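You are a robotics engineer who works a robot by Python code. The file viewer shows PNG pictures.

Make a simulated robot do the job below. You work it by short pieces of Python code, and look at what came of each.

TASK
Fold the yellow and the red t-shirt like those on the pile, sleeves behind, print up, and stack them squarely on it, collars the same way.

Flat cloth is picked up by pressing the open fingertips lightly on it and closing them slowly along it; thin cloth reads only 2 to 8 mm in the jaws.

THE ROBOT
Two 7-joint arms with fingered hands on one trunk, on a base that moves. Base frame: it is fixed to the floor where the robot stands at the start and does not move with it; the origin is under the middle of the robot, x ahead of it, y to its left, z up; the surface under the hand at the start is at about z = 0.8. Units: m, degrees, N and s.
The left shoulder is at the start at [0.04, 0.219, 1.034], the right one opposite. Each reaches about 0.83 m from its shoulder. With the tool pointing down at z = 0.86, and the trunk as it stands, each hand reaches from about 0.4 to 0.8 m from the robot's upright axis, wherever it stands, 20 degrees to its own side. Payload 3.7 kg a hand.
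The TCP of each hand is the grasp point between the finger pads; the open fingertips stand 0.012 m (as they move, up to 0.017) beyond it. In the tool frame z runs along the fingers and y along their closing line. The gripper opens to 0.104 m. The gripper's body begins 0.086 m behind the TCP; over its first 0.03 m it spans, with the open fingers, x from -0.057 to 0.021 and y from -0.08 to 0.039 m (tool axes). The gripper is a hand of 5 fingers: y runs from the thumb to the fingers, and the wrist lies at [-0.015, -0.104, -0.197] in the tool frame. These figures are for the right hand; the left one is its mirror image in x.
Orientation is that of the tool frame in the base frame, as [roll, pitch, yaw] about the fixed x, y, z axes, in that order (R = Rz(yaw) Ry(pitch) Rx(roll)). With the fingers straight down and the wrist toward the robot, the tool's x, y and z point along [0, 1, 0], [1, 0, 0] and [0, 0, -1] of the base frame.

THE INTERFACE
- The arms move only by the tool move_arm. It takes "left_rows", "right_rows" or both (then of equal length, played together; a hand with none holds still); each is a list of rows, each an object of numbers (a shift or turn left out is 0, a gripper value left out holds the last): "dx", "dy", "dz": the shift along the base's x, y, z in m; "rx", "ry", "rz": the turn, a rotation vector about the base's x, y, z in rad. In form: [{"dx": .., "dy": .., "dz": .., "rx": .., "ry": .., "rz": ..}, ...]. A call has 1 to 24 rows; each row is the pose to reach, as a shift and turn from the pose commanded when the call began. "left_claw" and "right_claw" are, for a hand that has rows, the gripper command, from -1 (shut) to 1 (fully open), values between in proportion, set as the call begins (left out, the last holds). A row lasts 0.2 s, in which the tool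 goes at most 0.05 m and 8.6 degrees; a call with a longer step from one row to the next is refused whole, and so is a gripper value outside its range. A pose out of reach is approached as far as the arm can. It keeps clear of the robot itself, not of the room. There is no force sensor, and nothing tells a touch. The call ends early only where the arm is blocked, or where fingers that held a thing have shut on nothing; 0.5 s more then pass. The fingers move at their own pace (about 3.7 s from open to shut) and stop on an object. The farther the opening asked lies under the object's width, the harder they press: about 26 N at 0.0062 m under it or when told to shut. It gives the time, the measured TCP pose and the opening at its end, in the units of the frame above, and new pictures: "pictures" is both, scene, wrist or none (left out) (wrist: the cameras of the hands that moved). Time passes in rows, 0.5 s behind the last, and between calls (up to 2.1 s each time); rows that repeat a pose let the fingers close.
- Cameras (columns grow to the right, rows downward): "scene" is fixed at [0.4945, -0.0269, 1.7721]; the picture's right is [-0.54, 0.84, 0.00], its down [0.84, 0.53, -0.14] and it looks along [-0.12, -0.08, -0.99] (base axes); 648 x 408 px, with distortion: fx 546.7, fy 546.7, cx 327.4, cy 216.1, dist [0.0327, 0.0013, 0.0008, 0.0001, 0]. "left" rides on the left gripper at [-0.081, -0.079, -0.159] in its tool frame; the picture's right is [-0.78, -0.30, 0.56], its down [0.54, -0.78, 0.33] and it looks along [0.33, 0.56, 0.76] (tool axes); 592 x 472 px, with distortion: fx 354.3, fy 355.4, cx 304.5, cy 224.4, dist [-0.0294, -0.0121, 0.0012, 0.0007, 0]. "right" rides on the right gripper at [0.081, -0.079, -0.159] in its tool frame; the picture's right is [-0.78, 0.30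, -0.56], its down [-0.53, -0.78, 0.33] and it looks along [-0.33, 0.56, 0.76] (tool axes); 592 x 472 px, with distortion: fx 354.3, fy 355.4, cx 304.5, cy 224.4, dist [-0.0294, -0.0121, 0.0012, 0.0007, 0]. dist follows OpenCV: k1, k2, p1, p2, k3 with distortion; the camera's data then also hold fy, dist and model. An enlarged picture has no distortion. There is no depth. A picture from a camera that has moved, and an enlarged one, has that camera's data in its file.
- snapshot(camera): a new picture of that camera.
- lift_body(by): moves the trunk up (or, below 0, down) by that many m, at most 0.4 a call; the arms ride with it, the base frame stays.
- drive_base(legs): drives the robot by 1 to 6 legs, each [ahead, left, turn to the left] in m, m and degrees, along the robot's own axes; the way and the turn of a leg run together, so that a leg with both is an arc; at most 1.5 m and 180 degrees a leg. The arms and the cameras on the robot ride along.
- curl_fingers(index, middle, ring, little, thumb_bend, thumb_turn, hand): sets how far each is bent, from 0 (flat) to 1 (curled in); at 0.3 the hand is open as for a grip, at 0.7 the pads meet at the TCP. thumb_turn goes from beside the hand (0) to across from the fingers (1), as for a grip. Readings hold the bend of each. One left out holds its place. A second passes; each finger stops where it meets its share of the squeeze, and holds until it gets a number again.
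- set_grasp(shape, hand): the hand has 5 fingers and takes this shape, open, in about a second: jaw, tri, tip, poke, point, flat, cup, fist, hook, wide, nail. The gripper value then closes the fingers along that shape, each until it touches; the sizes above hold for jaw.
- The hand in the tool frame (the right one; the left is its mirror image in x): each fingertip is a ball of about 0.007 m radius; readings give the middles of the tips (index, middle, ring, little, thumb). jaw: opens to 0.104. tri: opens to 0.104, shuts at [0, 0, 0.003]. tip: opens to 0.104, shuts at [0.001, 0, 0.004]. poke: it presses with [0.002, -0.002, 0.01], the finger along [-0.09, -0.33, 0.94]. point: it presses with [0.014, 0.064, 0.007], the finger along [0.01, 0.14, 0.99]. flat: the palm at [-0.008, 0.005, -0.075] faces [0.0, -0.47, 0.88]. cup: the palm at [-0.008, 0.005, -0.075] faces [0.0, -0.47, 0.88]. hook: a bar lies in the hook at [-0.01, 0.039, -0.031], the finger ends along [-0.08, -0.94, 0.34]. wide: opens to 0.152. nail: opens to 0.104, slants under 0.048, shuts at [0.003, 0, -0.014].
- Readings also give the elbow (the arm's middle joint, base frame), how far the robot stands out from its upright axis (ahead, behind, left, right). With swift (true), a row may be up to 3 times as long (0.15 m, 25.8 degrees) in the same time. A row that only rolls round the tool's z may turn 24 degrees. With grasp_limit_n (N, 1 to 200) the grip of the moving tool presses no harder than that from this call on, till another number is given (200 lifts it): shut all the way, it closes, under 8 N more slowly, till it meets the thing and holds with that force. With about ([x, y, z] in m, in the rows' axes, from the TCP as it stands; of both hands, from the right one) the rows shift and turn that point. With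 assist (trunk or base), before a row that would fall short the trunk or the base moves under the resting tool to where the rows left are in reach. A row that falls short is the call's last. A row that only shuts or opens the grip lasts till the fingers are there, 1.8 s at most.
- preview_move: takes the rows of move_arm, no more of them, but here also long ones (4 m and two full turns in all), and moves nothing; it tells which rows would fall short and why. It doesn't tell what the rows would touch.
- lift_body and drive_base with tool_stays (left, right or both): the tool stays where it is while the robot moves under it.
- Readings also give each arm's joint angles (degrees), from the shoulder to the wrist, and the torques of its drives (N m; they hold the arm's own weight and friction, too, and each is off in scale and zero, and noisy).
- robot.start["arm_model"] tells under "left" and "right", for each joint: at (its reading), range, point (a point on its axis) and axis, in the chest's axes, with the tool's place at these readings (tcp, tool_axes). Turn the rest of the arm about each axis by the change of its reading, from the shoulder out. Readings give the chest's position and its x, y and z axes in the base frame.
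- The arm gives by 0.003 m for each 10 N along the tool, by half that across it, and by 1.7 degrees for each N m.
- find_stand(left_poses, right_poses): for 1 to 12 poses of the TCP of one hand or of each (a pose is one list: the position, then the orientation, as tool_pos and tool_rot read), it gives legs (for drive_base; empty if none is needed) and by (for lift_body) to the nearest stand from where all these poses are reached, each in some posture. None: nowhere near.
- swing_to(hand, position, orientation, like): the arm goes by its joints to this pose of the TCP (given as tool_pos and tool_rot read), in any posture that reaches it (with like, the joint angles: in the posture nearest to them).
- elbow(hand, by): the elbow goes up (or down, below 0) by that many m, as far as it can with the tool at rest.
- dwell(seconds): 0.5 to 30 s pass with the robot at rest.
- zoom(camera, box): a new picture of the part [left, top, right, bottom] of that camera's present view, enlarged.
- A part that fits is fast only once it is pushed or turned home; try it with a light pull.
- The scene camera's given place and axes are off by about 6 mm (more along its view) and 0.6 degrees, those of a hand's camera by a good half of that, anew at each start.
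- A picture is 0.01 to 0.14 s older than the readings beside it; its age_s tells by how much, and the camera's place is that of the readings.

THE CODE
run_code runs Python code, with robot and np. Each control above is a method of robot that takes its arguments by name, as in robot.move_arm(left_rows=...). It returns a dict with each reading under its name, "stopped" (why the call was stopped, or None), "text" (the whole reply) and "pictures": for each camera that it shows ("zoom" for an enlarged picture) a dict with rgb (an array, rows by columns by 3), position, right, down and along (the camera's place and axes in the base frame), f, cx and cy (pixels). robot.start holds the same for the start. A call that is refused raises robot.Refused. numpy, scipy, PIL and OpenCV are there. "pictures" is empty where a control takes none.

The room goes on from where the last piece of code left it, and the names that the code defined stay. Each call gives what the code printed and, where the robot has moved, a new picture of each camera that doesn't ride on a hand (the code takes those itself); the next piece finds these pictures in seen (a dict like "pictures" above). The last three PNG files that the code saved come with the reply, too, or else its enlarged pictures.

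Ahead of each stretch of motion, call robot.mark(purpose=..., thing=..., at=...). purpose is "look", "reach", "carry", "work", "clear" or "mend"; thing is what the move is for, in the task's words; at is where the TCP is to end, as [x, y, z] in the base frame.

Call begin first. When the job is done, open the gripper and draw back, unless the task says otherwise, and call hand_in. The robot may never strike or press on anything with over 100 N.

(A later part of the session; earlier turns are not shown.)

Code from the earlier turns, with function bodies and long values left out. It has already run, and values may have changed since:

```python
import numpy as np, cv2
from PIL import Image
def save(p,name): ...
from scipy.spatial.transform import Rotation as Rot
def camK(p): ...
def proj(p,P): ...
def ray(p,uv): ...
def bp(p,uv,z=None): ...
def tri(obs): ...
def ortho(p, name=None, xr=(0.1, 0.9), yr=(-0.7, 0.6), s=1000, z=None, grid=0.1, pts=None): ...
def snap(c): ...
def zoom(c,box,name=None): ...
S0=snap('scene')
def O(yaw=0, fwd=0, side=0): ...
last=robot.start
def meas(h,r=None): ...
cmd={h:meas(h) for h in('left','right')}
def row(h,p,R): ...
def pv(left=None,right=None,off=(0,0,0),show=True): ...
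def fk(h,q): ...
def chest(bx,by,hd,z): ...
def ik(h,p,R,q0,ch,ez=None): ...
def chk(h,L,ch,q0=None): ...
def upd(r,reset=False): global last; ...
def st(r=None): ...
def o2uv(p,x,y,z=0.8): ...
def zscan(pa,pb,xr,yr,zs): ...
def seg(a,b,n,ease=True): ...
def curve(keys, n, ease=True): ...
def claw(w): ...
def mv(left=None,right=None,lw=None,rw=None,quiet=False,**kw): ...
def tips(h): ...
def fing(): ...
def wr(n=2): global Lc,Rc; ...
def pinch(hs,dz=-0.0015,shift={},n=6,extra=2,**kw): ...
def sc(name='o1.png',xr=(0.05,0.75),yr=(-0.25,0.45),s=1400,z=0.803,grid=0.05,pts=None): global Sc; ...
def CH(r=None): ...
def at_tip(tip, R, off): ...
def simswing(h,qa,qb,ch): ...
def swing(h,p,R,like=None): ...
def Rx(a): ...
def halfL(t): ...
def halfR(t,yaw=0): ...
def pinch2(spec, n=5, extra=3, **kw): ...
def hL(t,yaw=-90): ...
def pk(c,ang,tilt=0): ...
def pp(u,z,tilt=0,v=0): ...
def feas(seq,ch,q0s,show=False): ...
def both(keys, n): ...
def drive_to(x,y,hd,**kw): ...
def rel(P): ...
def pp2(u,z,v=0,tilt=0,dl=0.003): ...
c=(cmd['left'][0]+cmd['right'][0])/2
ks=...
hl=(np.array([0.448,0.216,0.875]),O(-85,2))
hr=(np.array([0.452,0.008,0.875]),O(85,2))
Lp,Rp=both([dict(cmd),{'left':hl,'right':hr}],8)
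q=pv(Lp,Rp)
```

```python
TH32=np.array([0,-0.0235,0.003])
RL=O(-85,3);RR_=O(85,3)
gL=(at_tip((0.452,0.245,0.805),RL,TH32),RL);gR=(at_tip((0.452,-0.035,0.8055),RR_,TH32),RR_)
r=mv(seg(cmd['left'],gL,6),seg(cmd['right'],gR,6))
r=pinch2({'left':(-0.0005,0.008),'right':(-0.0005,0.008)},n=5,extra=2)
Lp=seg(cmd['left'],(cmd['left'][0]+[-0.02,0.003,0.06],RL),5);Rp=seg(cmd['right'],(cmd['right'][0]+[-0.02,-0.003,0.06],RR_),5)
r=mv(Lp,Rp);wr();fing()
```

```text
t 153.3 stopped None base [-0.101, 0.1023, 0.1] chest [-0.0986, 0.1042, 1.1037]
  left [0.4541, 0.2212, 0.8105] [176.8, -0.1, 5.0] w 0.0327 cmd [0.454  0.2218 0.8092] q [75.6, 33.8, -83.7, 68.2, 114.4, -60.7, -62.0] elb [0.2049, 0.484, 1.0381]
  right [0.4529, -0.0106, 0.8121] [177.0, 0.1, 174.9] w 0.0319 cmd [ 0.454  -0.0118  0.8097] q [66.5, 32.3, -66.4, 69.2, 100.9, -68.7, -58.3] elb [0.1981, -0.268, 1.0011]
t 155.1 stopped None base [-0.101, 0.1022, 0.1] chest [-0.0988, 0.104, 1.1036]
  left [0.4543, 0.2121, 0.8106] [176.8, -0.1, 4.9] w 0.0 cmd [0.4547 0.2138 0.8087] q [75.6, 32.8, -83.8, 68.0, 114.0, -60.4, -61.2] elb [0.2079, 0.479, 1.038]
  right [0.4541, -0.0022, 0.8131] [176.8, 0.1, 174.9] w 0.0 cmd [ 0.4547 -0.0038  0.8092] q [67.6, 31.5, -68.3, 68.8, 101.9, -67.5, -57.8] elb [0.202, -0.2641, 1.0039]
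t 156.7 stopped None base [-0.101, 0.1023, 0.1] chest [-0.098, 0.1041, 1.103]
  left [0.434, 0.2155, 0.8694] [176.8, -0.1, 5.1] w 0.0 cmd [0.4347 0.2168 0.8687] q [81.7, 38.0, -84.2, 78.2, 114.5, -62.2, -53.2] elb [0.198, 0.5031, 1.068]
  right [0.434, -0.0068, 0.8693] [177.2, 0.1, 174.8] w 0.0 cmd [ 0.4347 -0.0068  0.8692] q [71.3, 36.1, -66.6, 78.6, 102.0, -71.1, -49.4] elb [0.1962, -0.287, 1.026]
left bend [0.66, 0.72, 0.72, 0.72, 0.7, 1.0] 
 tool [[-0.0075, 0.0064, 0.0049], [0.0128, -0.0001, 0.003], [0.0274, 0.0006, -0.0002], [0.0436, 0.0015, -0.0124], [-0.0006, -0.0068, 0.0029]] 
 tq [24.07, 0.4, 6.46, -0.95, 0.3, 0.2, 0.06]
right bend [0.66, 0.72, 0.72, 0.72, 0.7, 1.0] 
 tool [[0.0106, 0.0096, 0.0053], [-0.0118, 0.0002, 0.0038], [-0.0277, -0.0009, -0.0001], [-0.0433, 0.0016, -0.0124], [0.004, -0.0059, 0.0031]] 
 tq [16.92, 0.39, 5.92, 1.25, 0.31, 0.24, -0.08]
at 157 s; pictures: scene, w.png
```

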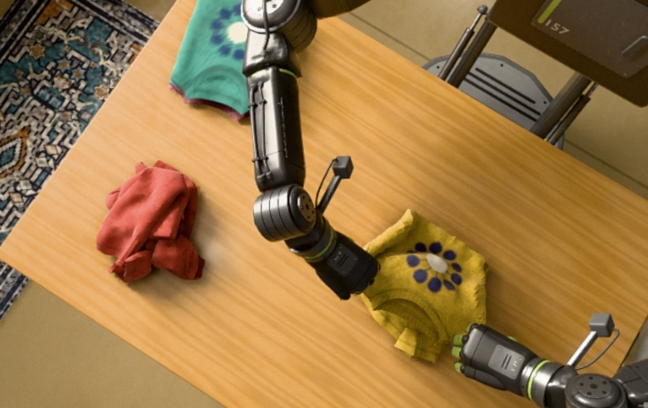

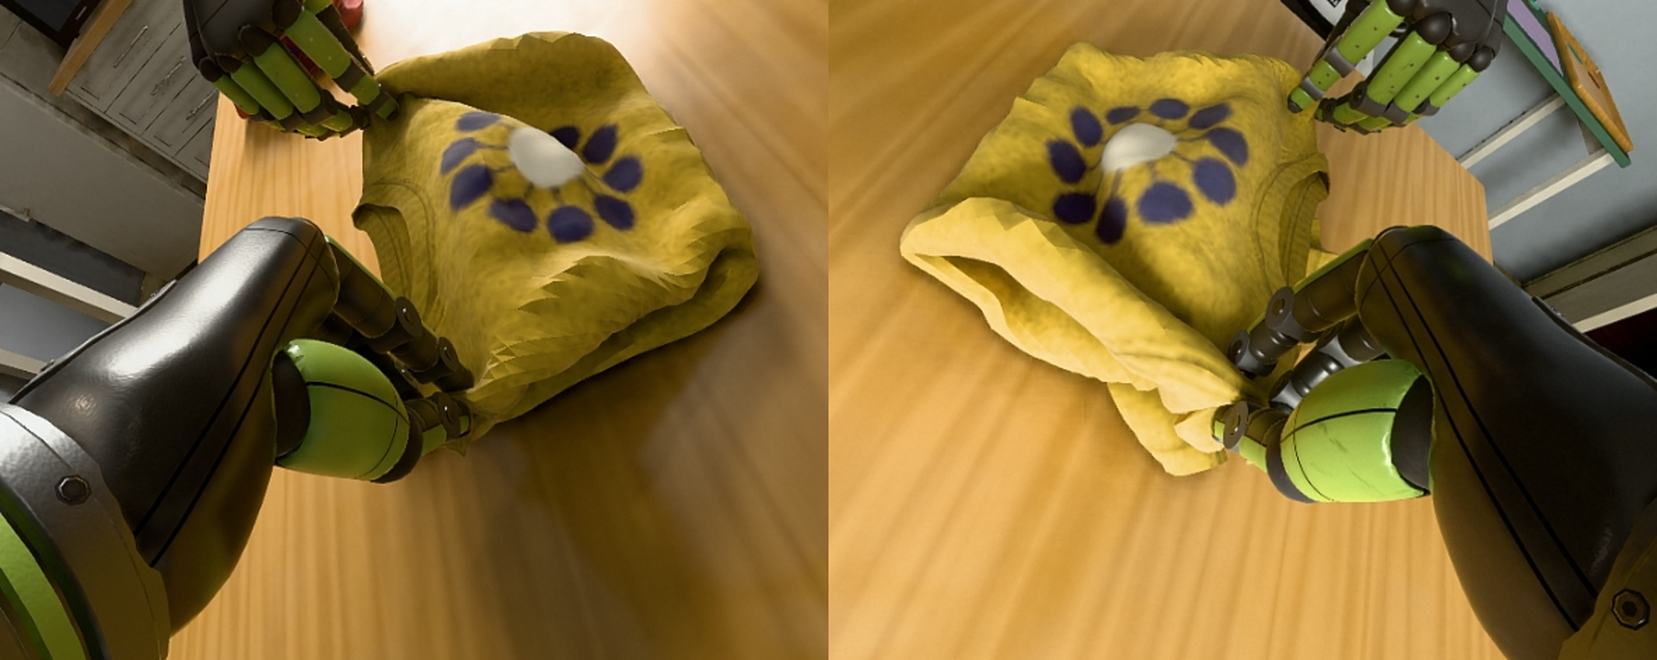

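```python
def Ry(a): return Rot.from_euler('y',-a,degrees=True)   # a>0: fingers point to +x
def two(x,z,t,yc=0.105,hw=0.112,yaw=85,fw=3):
    return {'left':(np.array([x,yc+hw,z]),Ry(t)*O(-yaw,fw)),'right':(np.array([x,yc-hw,z]),Ry(t)*O(yaw,fw))}
Lp,Rp=both([dict(cmd),two(0.405,0.91,10),two(0.365,0.935,22)],6)
r=mv(Lp,Rp,quiet=True)
r=robot.drive_base(legs=[[-0.19,0,0]]);upd(r,True);st()
Lp,Rp=both([dict(cmd),two(0.145,0.895,42),two(0.122,0.852,58)],8)
q=pv(Lp,Rp)
if 'every row' in q['text']:
    r=mv(Lp,Rp)
wr();sc(z=0.808,xr=(0.0,0.7),yr=(-0.25,0.45))
```

```text
t 161.0 stopped None base [-0.291, 0.104, -0.0] chest [-0.2905, 0.1037, 1.1035]
  left [0.1737, 0.2153, 0.9354] [174.8, -21.8, 5.4] w 0.0 cmd [0.1737 0.2153 0.9354] q [87.9, 55.8, -85.1, 115.9, 92.5, -46.8, -33.9] elb [-0.0579, 0.574, 1.099]
  right [0.1731, -0.0071, 0.935] [175.0, 21.9, 174.6] w 0.0 cmd [ 0.1731 -0.0071  0.935 ] q [72.0, 53.6, -65.5, 116.4, 86.4, -57.0, -33.3] elb [-0.056, -0.3599, 1.0489]
every row is in reach
left fingertips at the last pose, as now bent (base frame): [[0.122, 0.209, 0.844], [0.131, 0.219, 0.861], [0.136, 0.219, 0.875], [0.134, 0.219, 0.895], [0.124, 0.223, 0.85]]
right fingertips at the last pose, as now bent (base frame): [[0.121, 0.004, 0.842], [0.132, -0.008, 0.86], [0.136, -0.01, 0.875], [0.135, -0.01, 0.895], [0.123, -0.011, 0.847]]
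t 163.0 stopped None base [-0.291, 0.104, -0.0] chest [-0.2919, 0.1037, 1.1034]
  left [0.1206, 0.2164, 0.8522] [169.2, -57.4, 9.2] w 0.0 cmd [0.122 0.217 0.852] q [46.4, 65.5, -79.5, 137.7, -3.3, -31.6, 2.0] elb [-0.142, 0.603, 1.004]
  right [0.1206, -0.0068, 0.8525] [169.0, 57.6, 170.7] w 0.0 cmd [ 0.122 -0.007  0.852] q [31.4, 63.0, -62.7, 137.8, 5.8, -32.0, -11.5] elb [-0.16, -0.39, 0.972]
at 163 s; pictures: scene, w.png, o1.png
```

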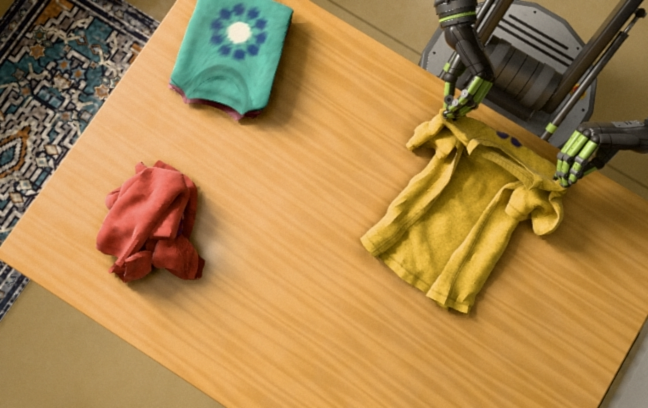

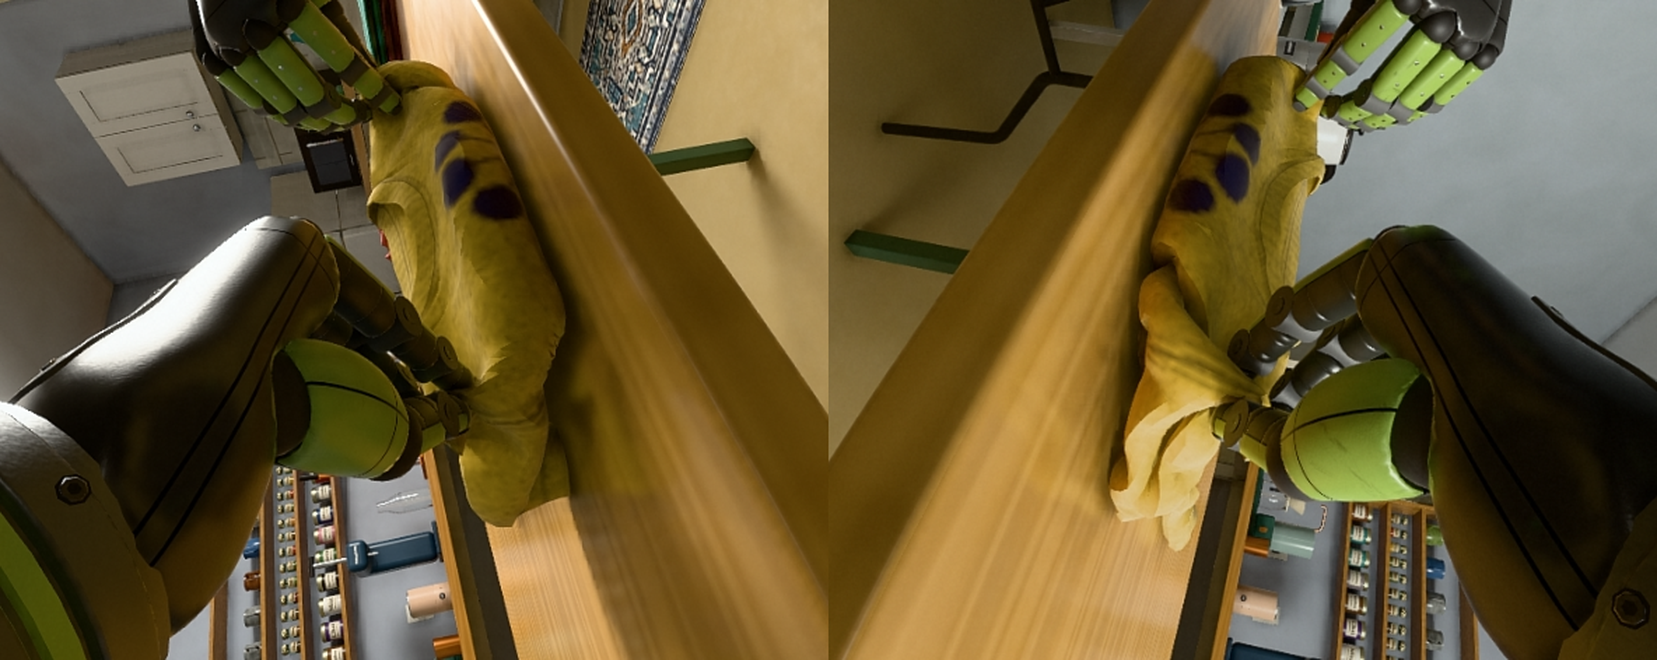

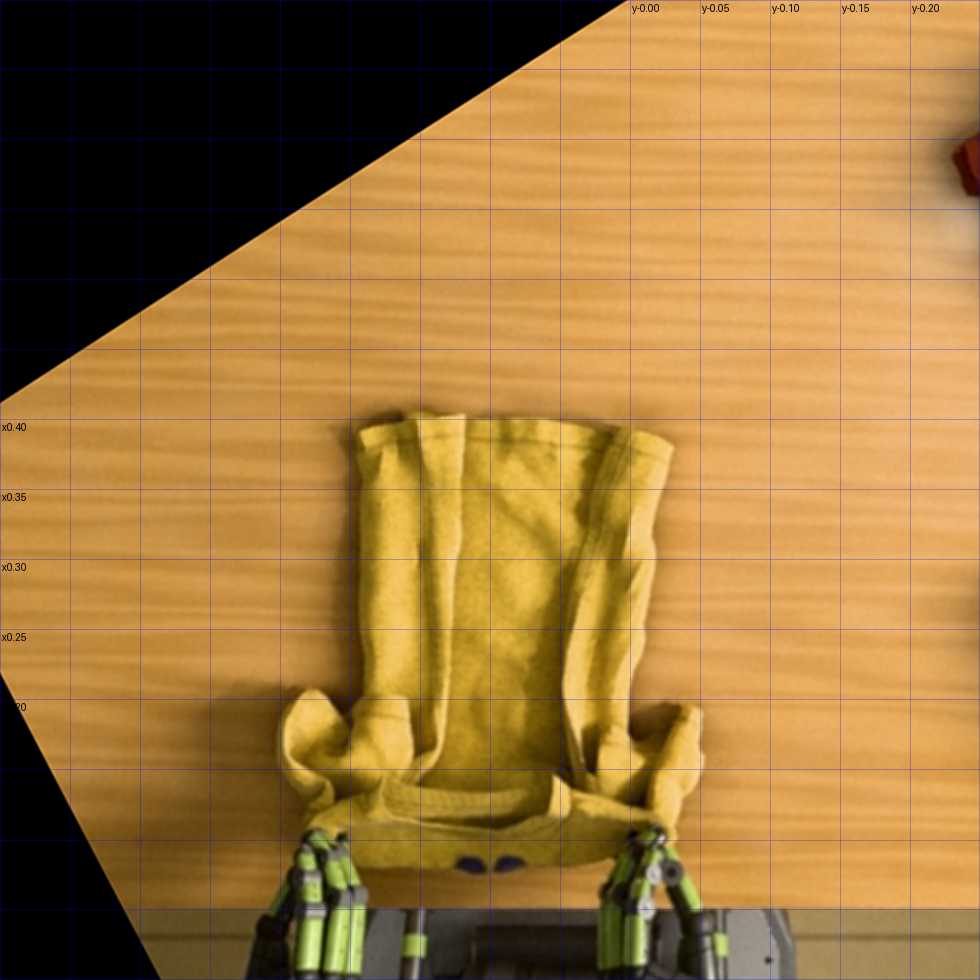

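```python
lay=[two(0.58,1.27,55),two(0.58,1.22,58),two(0.45,1.10,60),two(0.33,1.0,62),two(0.24,0.93,65),two(0.165,0.88,68),two(0.11,0.9,60)]
q0={h:last[h+'_joint angles'] for h in('left','right')}
q0={'left':[95,35,-80,70,90,-50,-30],'right':[95,35,-80,70,90,-50,-30]}
for bx,z in((-0.16,1.23),(-0.18,1.23),(-0.17,1.18)):
    print(bx,z,feas(lay,chest(bx,0.104,0,z),q0,show=(bx==-0.18)))
```

```text
-0.16 1.23 (np.float64(0.002), {'left': (3, np.float64(1.01)), 'right': (3, np.float64(1.01))})
left [0.58  0.217 1.27 ] err 0.000 0.0 [ 97  18 -65  39 102 -52 -92] elb [0.16 0.4  1.28]
left [0.58  0.217 1.22 ] err 0.000 0.0 [ 90  23 -66  50 100 -44 -91] elb [0.16 0.43 1.24]
left [0.45  0.217 1.1  ] err 0.000 0.0 [ 64  44 -60  98  65 -34 -58] elb [0.08 0.53 1.14]
left [0.33  0.217 1.   ] err 0.000 0.0 [ 30  50 -46 121  35 -31 -45] elb [-0.02  0.56  1.05]
left [0.24  0.217 0.93 ] err 0.000 0.0 [ -1  48 -35 129  14 -22 -47] elb [-0.13  0.55  1.01]
left [0.165 0.217 0.88 ] err 0.000 0.0 [-24  42 -28 128   3  -9 -54] elb [-0.22  0.53  1.  ]
left [0.11  0.217 0.9  ] err 0.000 0.0 [-34  45 -25 140   3 -18 -51] elb [-0.26  0.54  1.03]
right [ 0.58  -0.007  1.27 ] err 0.000 0.0 [ 97  18 -65  39 102 -51 -92] elb [ 0.16 -0.2   1.28]
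right [ 0.58  -0.007  1.22 ] err 0.000 0.0 [ 90  23 -66  50 100 -43 -91] elb [ 0.16 -0.22  1.24]
right [ 0.45  -0.007  1.1  ] err 0.000 0.0 [ 64  44 -60  98  65 -34 -58] elb [ 0.08 -0.32  1.13]
right [ 0.33  -0.007  1.   ] err 0.000 0.0 [ 30  50 -46 121  34 -31 -45] elb [-0.02 -0.35  1.05]
right [ 0.24  -0.007  0.93 ] err 0.000 0.0 [  0  47 -36 129  14 -22 -46] elb [-0.13 -0.34  1.01]
right [ 0.165 -0.007  0.88 ] err 0.000 0.0 [-24  42 -29 128   2  -9 -53] elb [-0.22 -0.32  1.  ]
right [ 0.11  -0.007  0.9  ] err 0.000 0.0 [-34  45 -25 140   3 -18 -51] elb [-0.25 -0.33  1.03]
-0.18 1.23 (np.float64(0.0), {'left': (4, np.float64(1.0)), 'right': (4, np.float64(1.0))})
-0.17 1.18 (np.float64(0.038), {'left': (3, np.float64(0.98)), 'right': (3, np.float64(0.94))})
at 163 s; pictures: none, as the robot has not moved
```

```python
robot.mark(purpose='mend',thing='yellow t-shirt',at=[0.58,0.217,1.27])
r=robot.lift_body(by=0.125);upd(r,True)
Lp,Rp=both([dict(cmd),two(0.24,1.12,56),two(0.40,1.28,55)],13)
q=pv(Lp,Rp)
if 'every row' in q['text']:
    r=mv(Lp,Rp,quiet=True)
    r=robot.drive_base(legs=[[0.11,0,0]]);upd(r,True);st()
wr();Z=zoom('scene',[330,150,648,408],'z1.png')
```

```text
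every row is in reach
left fingertips at the last pose, as now bent (base frame): [[0.4, 0.21, 1.273], [0.41, 0.22, 1.29], [0.415, 0.22, 1.303], [0.415, 0.22, 1.323], [0.403, 0.223, 1.278]]
right fingertips at the last pose, as now bent (base frame): [[0.399, 0.003, 1.271], [0.41, -0.009, 1.289], [0.416, -0.01, 1.303], [0.415, -0.01, 1.323], [0.4, -0.011, 1.276]]
t 171.0 stopped None base [-0.1781, 0.1019, 0.0] chest [-0.1746, 0.1038, 1.2286]
  left [0.5134, 0.2168, 1.2796] [169.8, -55.0, 8.9] w 0.0 cmd [0.5134 0.2168 1.2796] q [103.7, 34.5, -80.9, 71.1, 102.9, -42.5, -70.5] elb [0.123, 0.4871, 1.2969]
  right [0.5129, -0.007, 1.2798] [169.7, 54.8, 170.8] w 0.0 cmd [ 0.5129 -0.007   1.2798] q [94.0, 31.8, -62.8, 71.3, 89.3, -51.9, -68.4] elb [0.1383, -0.267, 1.2581]
at 173 s; pictures: scene, w.png, z1.png
```

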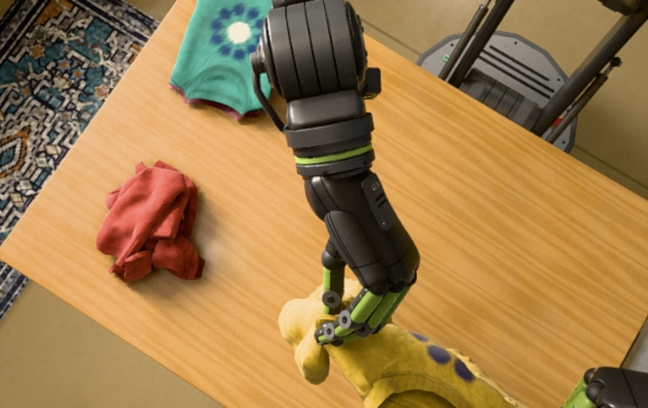

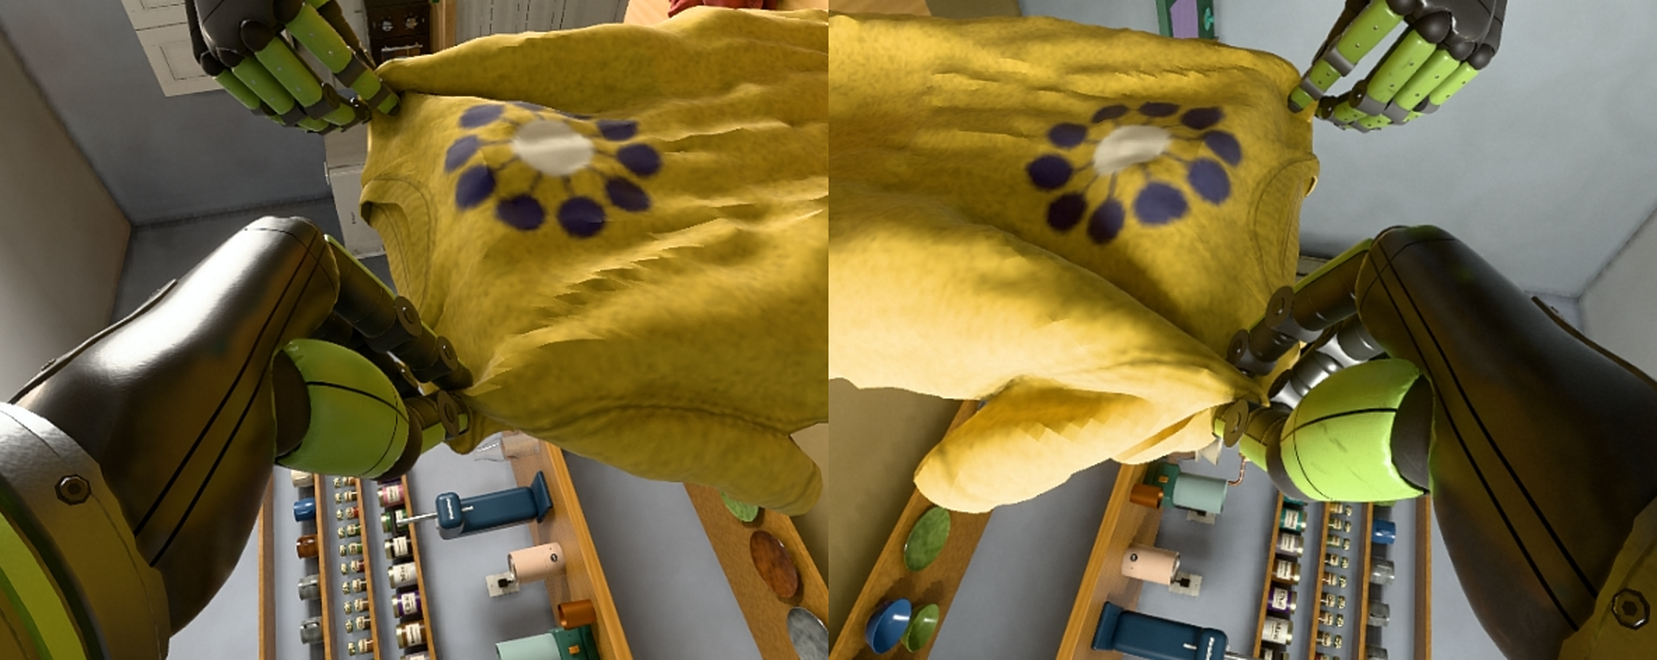

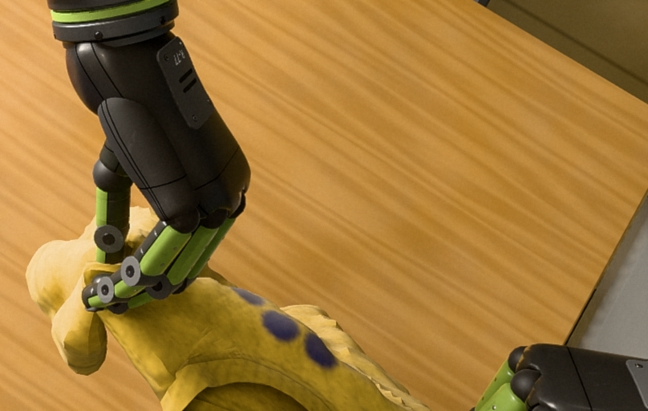

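```python
ks=[two(0.585,1.245,55),two(0.555,1.195,58),two(0.45,1.105,60),two(0.34,1.01,62),two(0.25,0.94,65),two(0.18,0.89,68)]
Lp,Rp=both([dict(cmd)]+ks,24)
q=pv(Lp,Rp)
if 'every row' in q['text']:
    r=mv(Lp,Rp)
    wr();sc(z=0.808,xr=(0.0,0.7),yr=(-0.25,0.45))
```

```text
every row is in reach
left fingertips at the last pose, as now bent (base frame): [[0.18, 0.209, 0.883], [0.186, 0.219, 0.901], [0.188, 0.219, 0.916], [0.183, 0.219, 0.935], [0.181, 0.223, 0.889]]
right fingertips at the last pose, as now bent (base frame): [[0.179, 0.004, 0.881], [0.187, -0.008, 0.9], [0.189, -0.01, 0.916], [0.184, -0.01, 0.935], [0.18, -0.011, 0.886]]
t 179.0 stopped None base [-0.1782, 0.1019, 0.0] chest [-0.1814, 0.104, 1.2287]
  left [0.1763, 0.2166, 0.8908] [164.9, -67.2, 13.0] w 0.0 cmd [0.18  0.217 0.89 ] q [-11.4, 52.2, -42.3, 129.4, -39.3, -15.5, -3.3] elb [-0.167, 0.5649, 1.0249]
  right [0.1767, -0.0065, 0.8912] [164.9, 67.5, 166.8] w 0.0 cmd [ 0.18  -0.007  0.89 ] q [-17.4, 46.7, -34.4, 129.5, -19.2, -12.7, -27.4] elb [-0.192, -0.339, 1.009]
at 179 s; pictures: scene, w.png, o1.png
```

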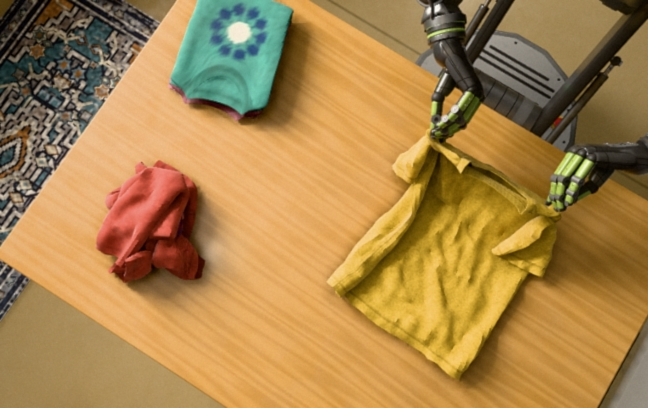

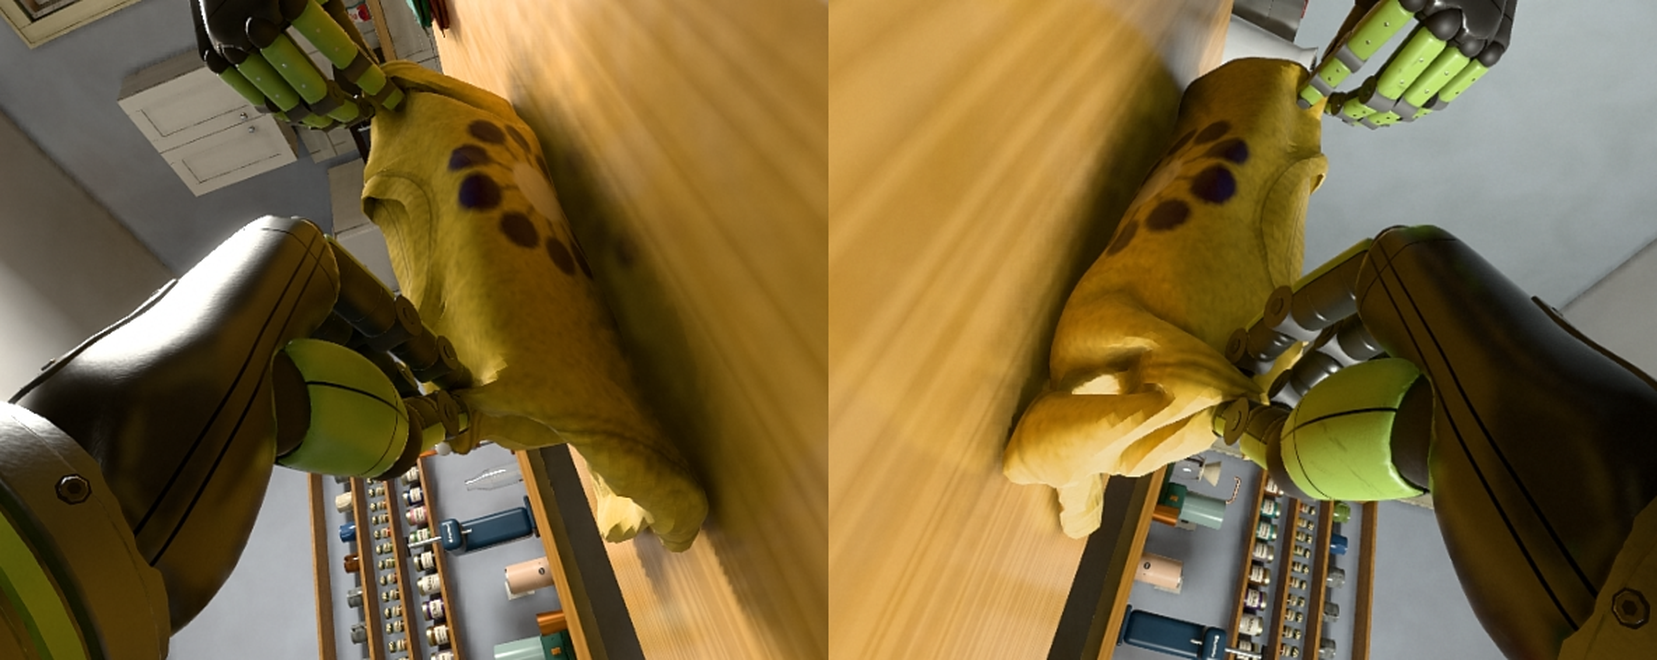

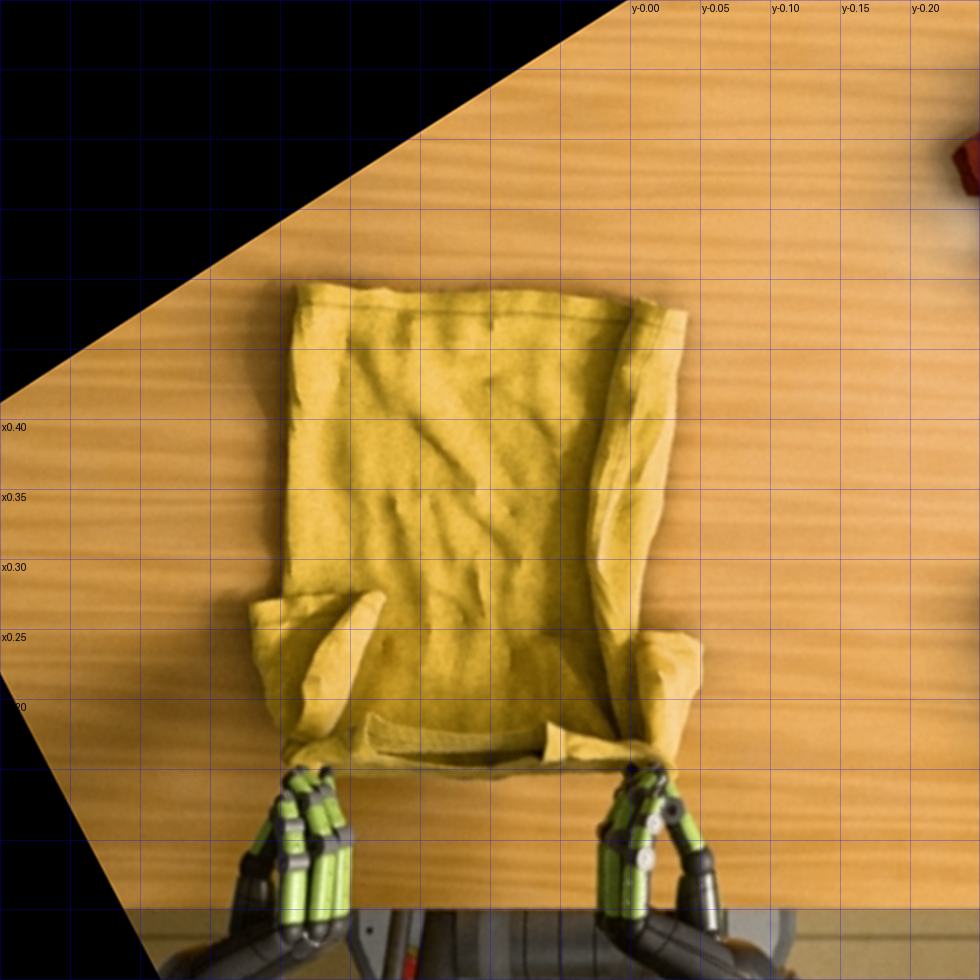

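```python
k1=two(0.168,0.893,78)
Lp,Rp=both([dict(cmd),k1],3)
q=pv(Lp,Rp,show=False);print(q['text'][:200])
r=mv(Lp,Rp,quiet=True)
robot.mark(purpose='clear',thing='yellow t-shirt',at=[0.2,0.33,0.98])
k2=two(0.16,0.893,78,hw=0.122)
Lp,Rp=both([k1,k2],4)
L2,R2=both([k2,two(0.135,0.905,72,hw=0.16),two(0.16,0.96,45,hw=0.22),two(0.25,1.0,10,hw=0.25)],13)
q=pv(Lp+L2,Rp+R2)
if 'every row' in q['text']:
    r=mv(Lp+L2,Rp+R2,0.04,0.04)
    wr();sc(z=0.808,xr=(0.0,0.7),yr=(-0.25,0.45))
```

```text
every row is in reach
left fingertips at the last pose, as now bent (base frame): [[0.169, 0.209, 0.886], [0.172, 0.219, 0.906], [0.172, 0.219, 0.92], [0.163, 0.219, 0.938], [0.169, 0.223, 0.892]]
rig
every row is in reach
left fingertips at the last pose, as now bent (base frame): [[0.243, 0.347, 0.995], [0.261, 0.357, 1.0], [0.275, 0.357, 1.005], [0.288, 0.357, 1.02], [0.248, 0.36, 0.997]]
right fingertips at the last pose, as now bent (base frame): [[0.24, -0.133, 0.995], [0.261, -0.146, 0.999], [0.275, -0.148, 1.006], [0.289, -0.148, 1.02], [0.245, -0.148, 0.998]]
t 186.1 stopped None base [-0.1782, 0.1019, 0.0] chest [-0.1779, 0.1037, 1.2282]
  left [0.2491, 0.3549, 0.9997] [176.3, -10.0, 5.0] w 0.0405 cmd [0.25  0.355 1.   ] q [32.0, 57.1, -20.6, 108.4, -84.5, 81.1, 123.4] elb [-0.0309, 0.5859, 1.0869]
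  right [0.2489, -0.145, 1.0001] [176.1, 10.1, 174.8] w 0.041 cmd [ 0.25  -0.145  1.   ] q [-55.2, 113.3, 39.3, 108.8, 136.5, -40.7, -77.6] elb [-0.018, -0.4011, 1.294]
at 186 s; pictures: scene, w.png, o1.png
```

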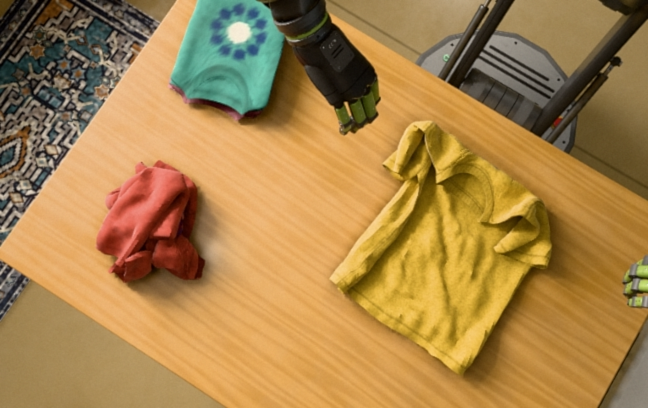

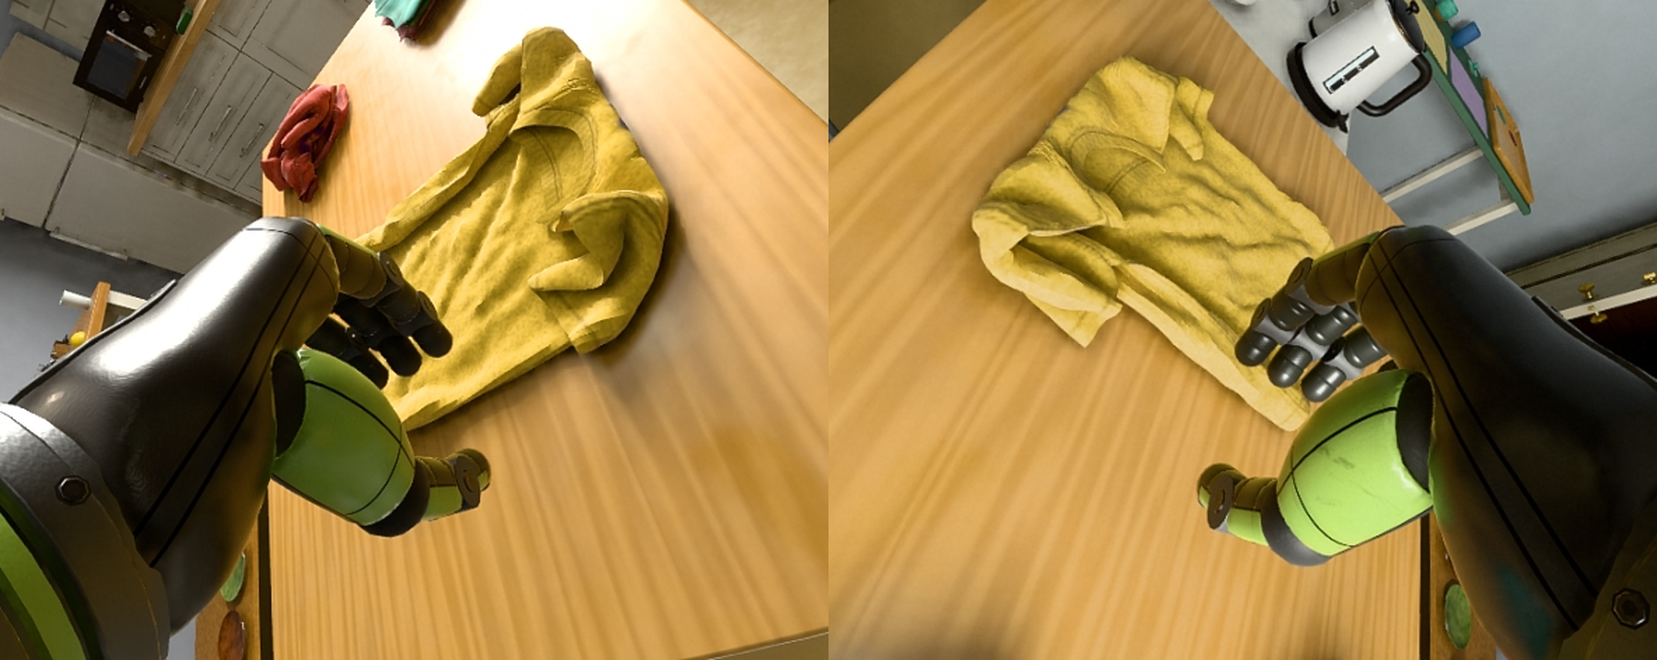

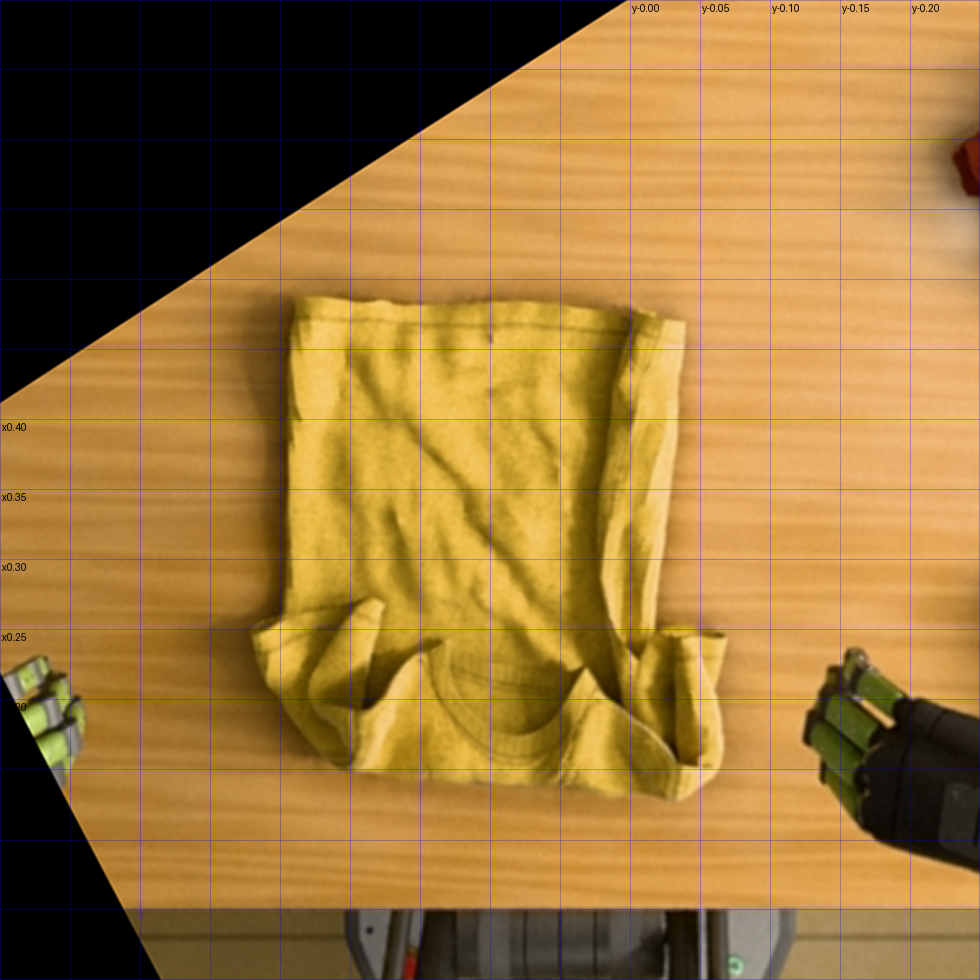

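```python
Z=zoom('scene',[315,235,485,385],'z1.png')
ortho(Z,'o1.png',xr=(0.38,0.53),yr=(-0.07,0.29),s=3500,z=0.81,grid=0.02)
print('chest front',bp(S0,[(790/2,110/2),(1065/2,272/2)],0.95),bp(S0,[(790/2,110/2)],1.05))
qn=np.array([75,35,-75,70,105,-70,-55.])
for h,p,R in(('left',(0.40,0.25,0.95),O(-80,3)),('right',(0.40,-0.03,0.95),O(80,3))):
    qb,e,a,_=ik(h,p,R,qn,CH());print(h,np.round(qb),e)
    simswing(h,np.array(last[h+'_joint angles']),qb,CH())
```

```text
chest front [[ 0.1211 -0.1378  0.95  ]
 [ 0.1202  0.1102  0.95  ]] [[ 0.1665 -0.1243  1.05  ]]
left [ 72.  33. -73.  62. 107. -67. -61.] 1.15655947028786e-07
0.00 tcp [0.25 0.35 1.  ] cam [0.13 0.43 1.14] wr [0.22 0.47 1.19]
0.12 tcp [0.29 0.27 1.07] cam [0.17 0.41 1.12] wr [0.25 0.46 1.18]
0.25 tcp [0.35 0.24 1.15] cam [0.21 0.37 1.12] wr [0.27 0.45 1.16]
0.38 tcp [0.43 0.26 1.19] cam [0.26 0.34 1.12] wr [0.3  0.44 1.15]
0.50 tcp [0.5  0.3  1.16] cam [0.32 0.32 1.12] wr [0.32 0.42 1.14]
0.62 tcp [0.54 0.32 1.09] cam [0.35 0.3  1.1 ] wr [0.34 0.4  1.14]
0.75 tcp [0.53 0.31 1.01] cam [0.35 0.3  1.08] wr [0.36 0.39 1.13]
0.88 tcp [0.47 0.29 0.95] cam [0.32 0.3  1.08] wr [0.38 0.38 1.14]
1.00 tcp [0.4  0.25 0.95] cam [0.31 0.32 1.1 ] wr [0.39 0.37 1.14]
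right [ 72.  32. -73.  63. 107. -66. -59.] 1.0348842447228497e-07
0.00 tcp [ 0.25 -0.15  1.  ] cam [ 0.13 -0.23  1.14] wr [ 0.22 -0.26  1.19]
0.12 tcp [ 0.26 -0.25  1.01] cam [ 0.13 -0.29  1.14] wr [ 0.2  -0.35  1.2 ]
0.25 tcp [ 0.26 -0.31  0.99] cam [ 0.11 -0.34  1.13] wr [ 0.17 -0.41  1.18]
0.38 tcp [ 0.25 -0.33  0.96] cam [ 0.11 -0.36  1.09] wr [ 0.16 -0.44  1.13]
0.50 tcp [ 0.27 -0.3   0.92] cam [ 0.13 -0.34  1.05] wr [ 0.18 -0.43  1.08]
0.62 tcp [ 0.3  -0.24  0.89] cam [ 0.17 -0.3   1.03] wr [ 0.23 -0.39  1.05]
0.75 tcp [ 0.33 -0.16  0.89] cam [ 0.22 -0.24  1.03] wr [ 0.29 -0.32  1.05]
0.88 tcp [ 0.37 -0.09  0.91] cam [ 0.27 -0.17  1.06] wr [ 0.35 -0.23  1.08]
1.00 tcp [ 0.4  -0.03  0.95] cam [ 0.31 -0.1   1.1 ] wr [ 0.39 -0.15  1.14]
at 186 s; pictures: z1.png, o1.png
```

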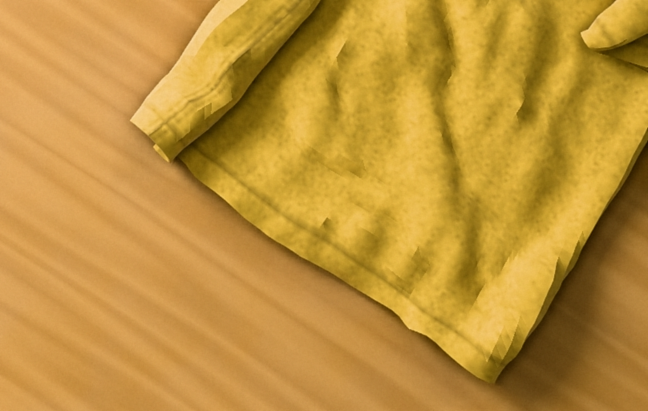

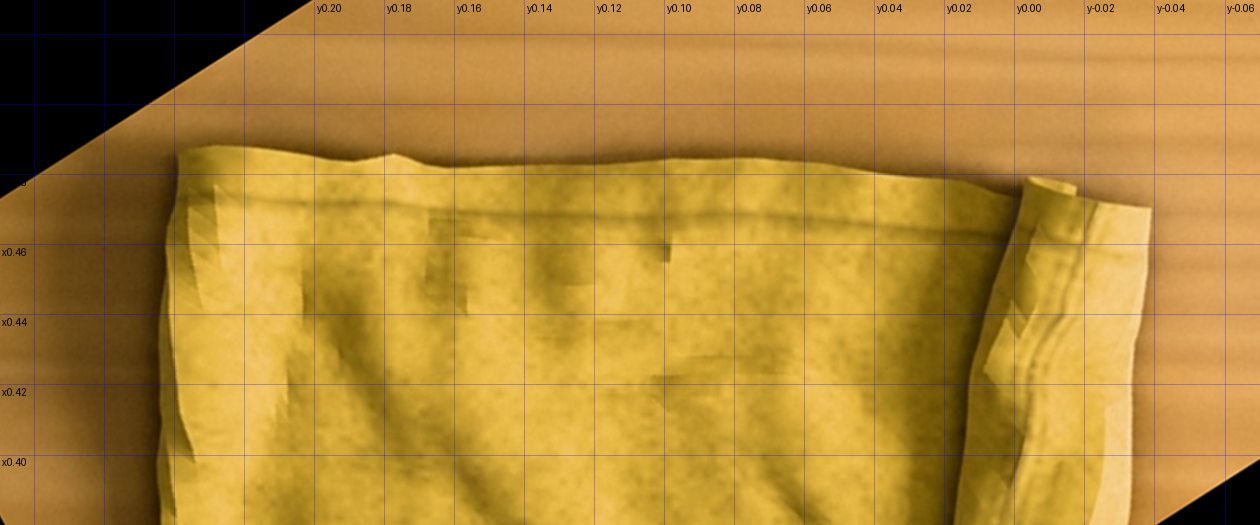

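```python
robot.mark(purpose='mend',thing='yellow t-shirt',at=[0.46,0.235,0.81])
r=robot.drive_base(legs=[[0.085,0,0]]);upd(r,True)
for h,p,R in(('left',np.array([0.45,0.24,0.97]),O(-80,3)),('right',np.array([0.45,-0.01,0.97]),O(80,8))):
    qb,e,a,_=ik(h,p,R,qn,CH());swing(h,p,R,qb)
Lp,Rp=both([dict(cmd),{'left':(np.array([0.462,0.24,0.87]),O(-80,3)),'right':(np.array([0.455,0.008,0.87]),O(80,12))}],5)
r=mv(Lp,Rp,0.032,0.032);wr()
zl=zoom('left',[200,200,450,450]);zr=zoom('right',[150,200,400,450])
Image.fromarray(np.hstack([zl['rgb'],zr['rgb']])).save('z1.png')
a=ortho(Lc,'o1.png',xr=(0.38,0.53),yr=(0.15,0.3),s=3500,z=0.808,grid=0.02,pts=list(tips('left')));a=ortho(Rc,'o2.png',xr=(0.38,0.53),yr=(-0.07,0.08),s=3500,z=0.815,grid=0.02,pts=list(tips('right')))
Image.fromarray(np.hstack([np.array(Image.open('o1.png')),np.array(Image.open('o2.png'))])).save('o1.png')
import os;os.remove('o2.png')
```

```text
t 193.3 stopped None base [-0.0976, 0.1045, 0.0] chest [-0.0912, 0.1031, 1.2282]
  left [0.4498, 0.2399, 0.9698] [177.0, 0.0, 10.2] w 0.0405 cmd [0.45 0.24 0.97] q [71.4, 39.4, -71.4, 77.4, 104.3, -65.2, -50.4] elb [0.1911, 0.5099, 1.1528]
  right [0.3343, -0.1463, 1.0004] [176.0, 10.1, 174.7] w 0.041 cmd [ 0.3352 -0.1455  0.9998] q [-55.0, 113.2, 39.2, 109.1, 136.3, -40.7, -77.5] elb [0.0661, -0.402, 1.2941]
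t 197.8 stopped None base [-0.0976, 0.1045, 0.0] chest [-0.0903, 0.1043, 1.2282]
  left [0.4497, 0.2406, 0.9699] [176.9, 0.0, 10.2] w 0.0405 cmd [0.45 0.24 0.97] q [71.7, 39.6, -72.0, 77.7, 104.7, -64.9, -50.4] elb [0.1909, 0.5109, 1.1539]
  right [0.4497, -0.0097, 0.9697] [172.0, -0.1, 169.9] w 0.041 cmd [ 0.45 -0.01  0.97] q [68.0, 38.3, -67.8, 78.1, 105.1, -62.8, -51.3] elb [0.19, -0.297, 1.1379]
t 199.9 stopped None base [-0.0976, 0.1045, 0.0] chest [-0.0902, 0.1042, 1.2283]
  left [0.4627, 0.2405, 0.8698] [177.0, 0.0, 10.1] w 0.0327 cmd [0.462 0.24  0.87 ] q [63.5, 33.8, -73.5, 65.3, 104.8, -58.8, -62.5] elb [0.1941, 0.483, 1.112]
  right [0.4547, 0.0079, 0.8702] [167.9, 0.0, 170.2] w 0.0297 cmd [0.455 0.008 0.87 ] q [57.4, 32.3, -66.7, 67.3, 107.2, -55.6, -65.9] elb [0.1831, -0.27, 1.086]
at 200 s; pictures: scene, w.png, z1.png, o1.png
```

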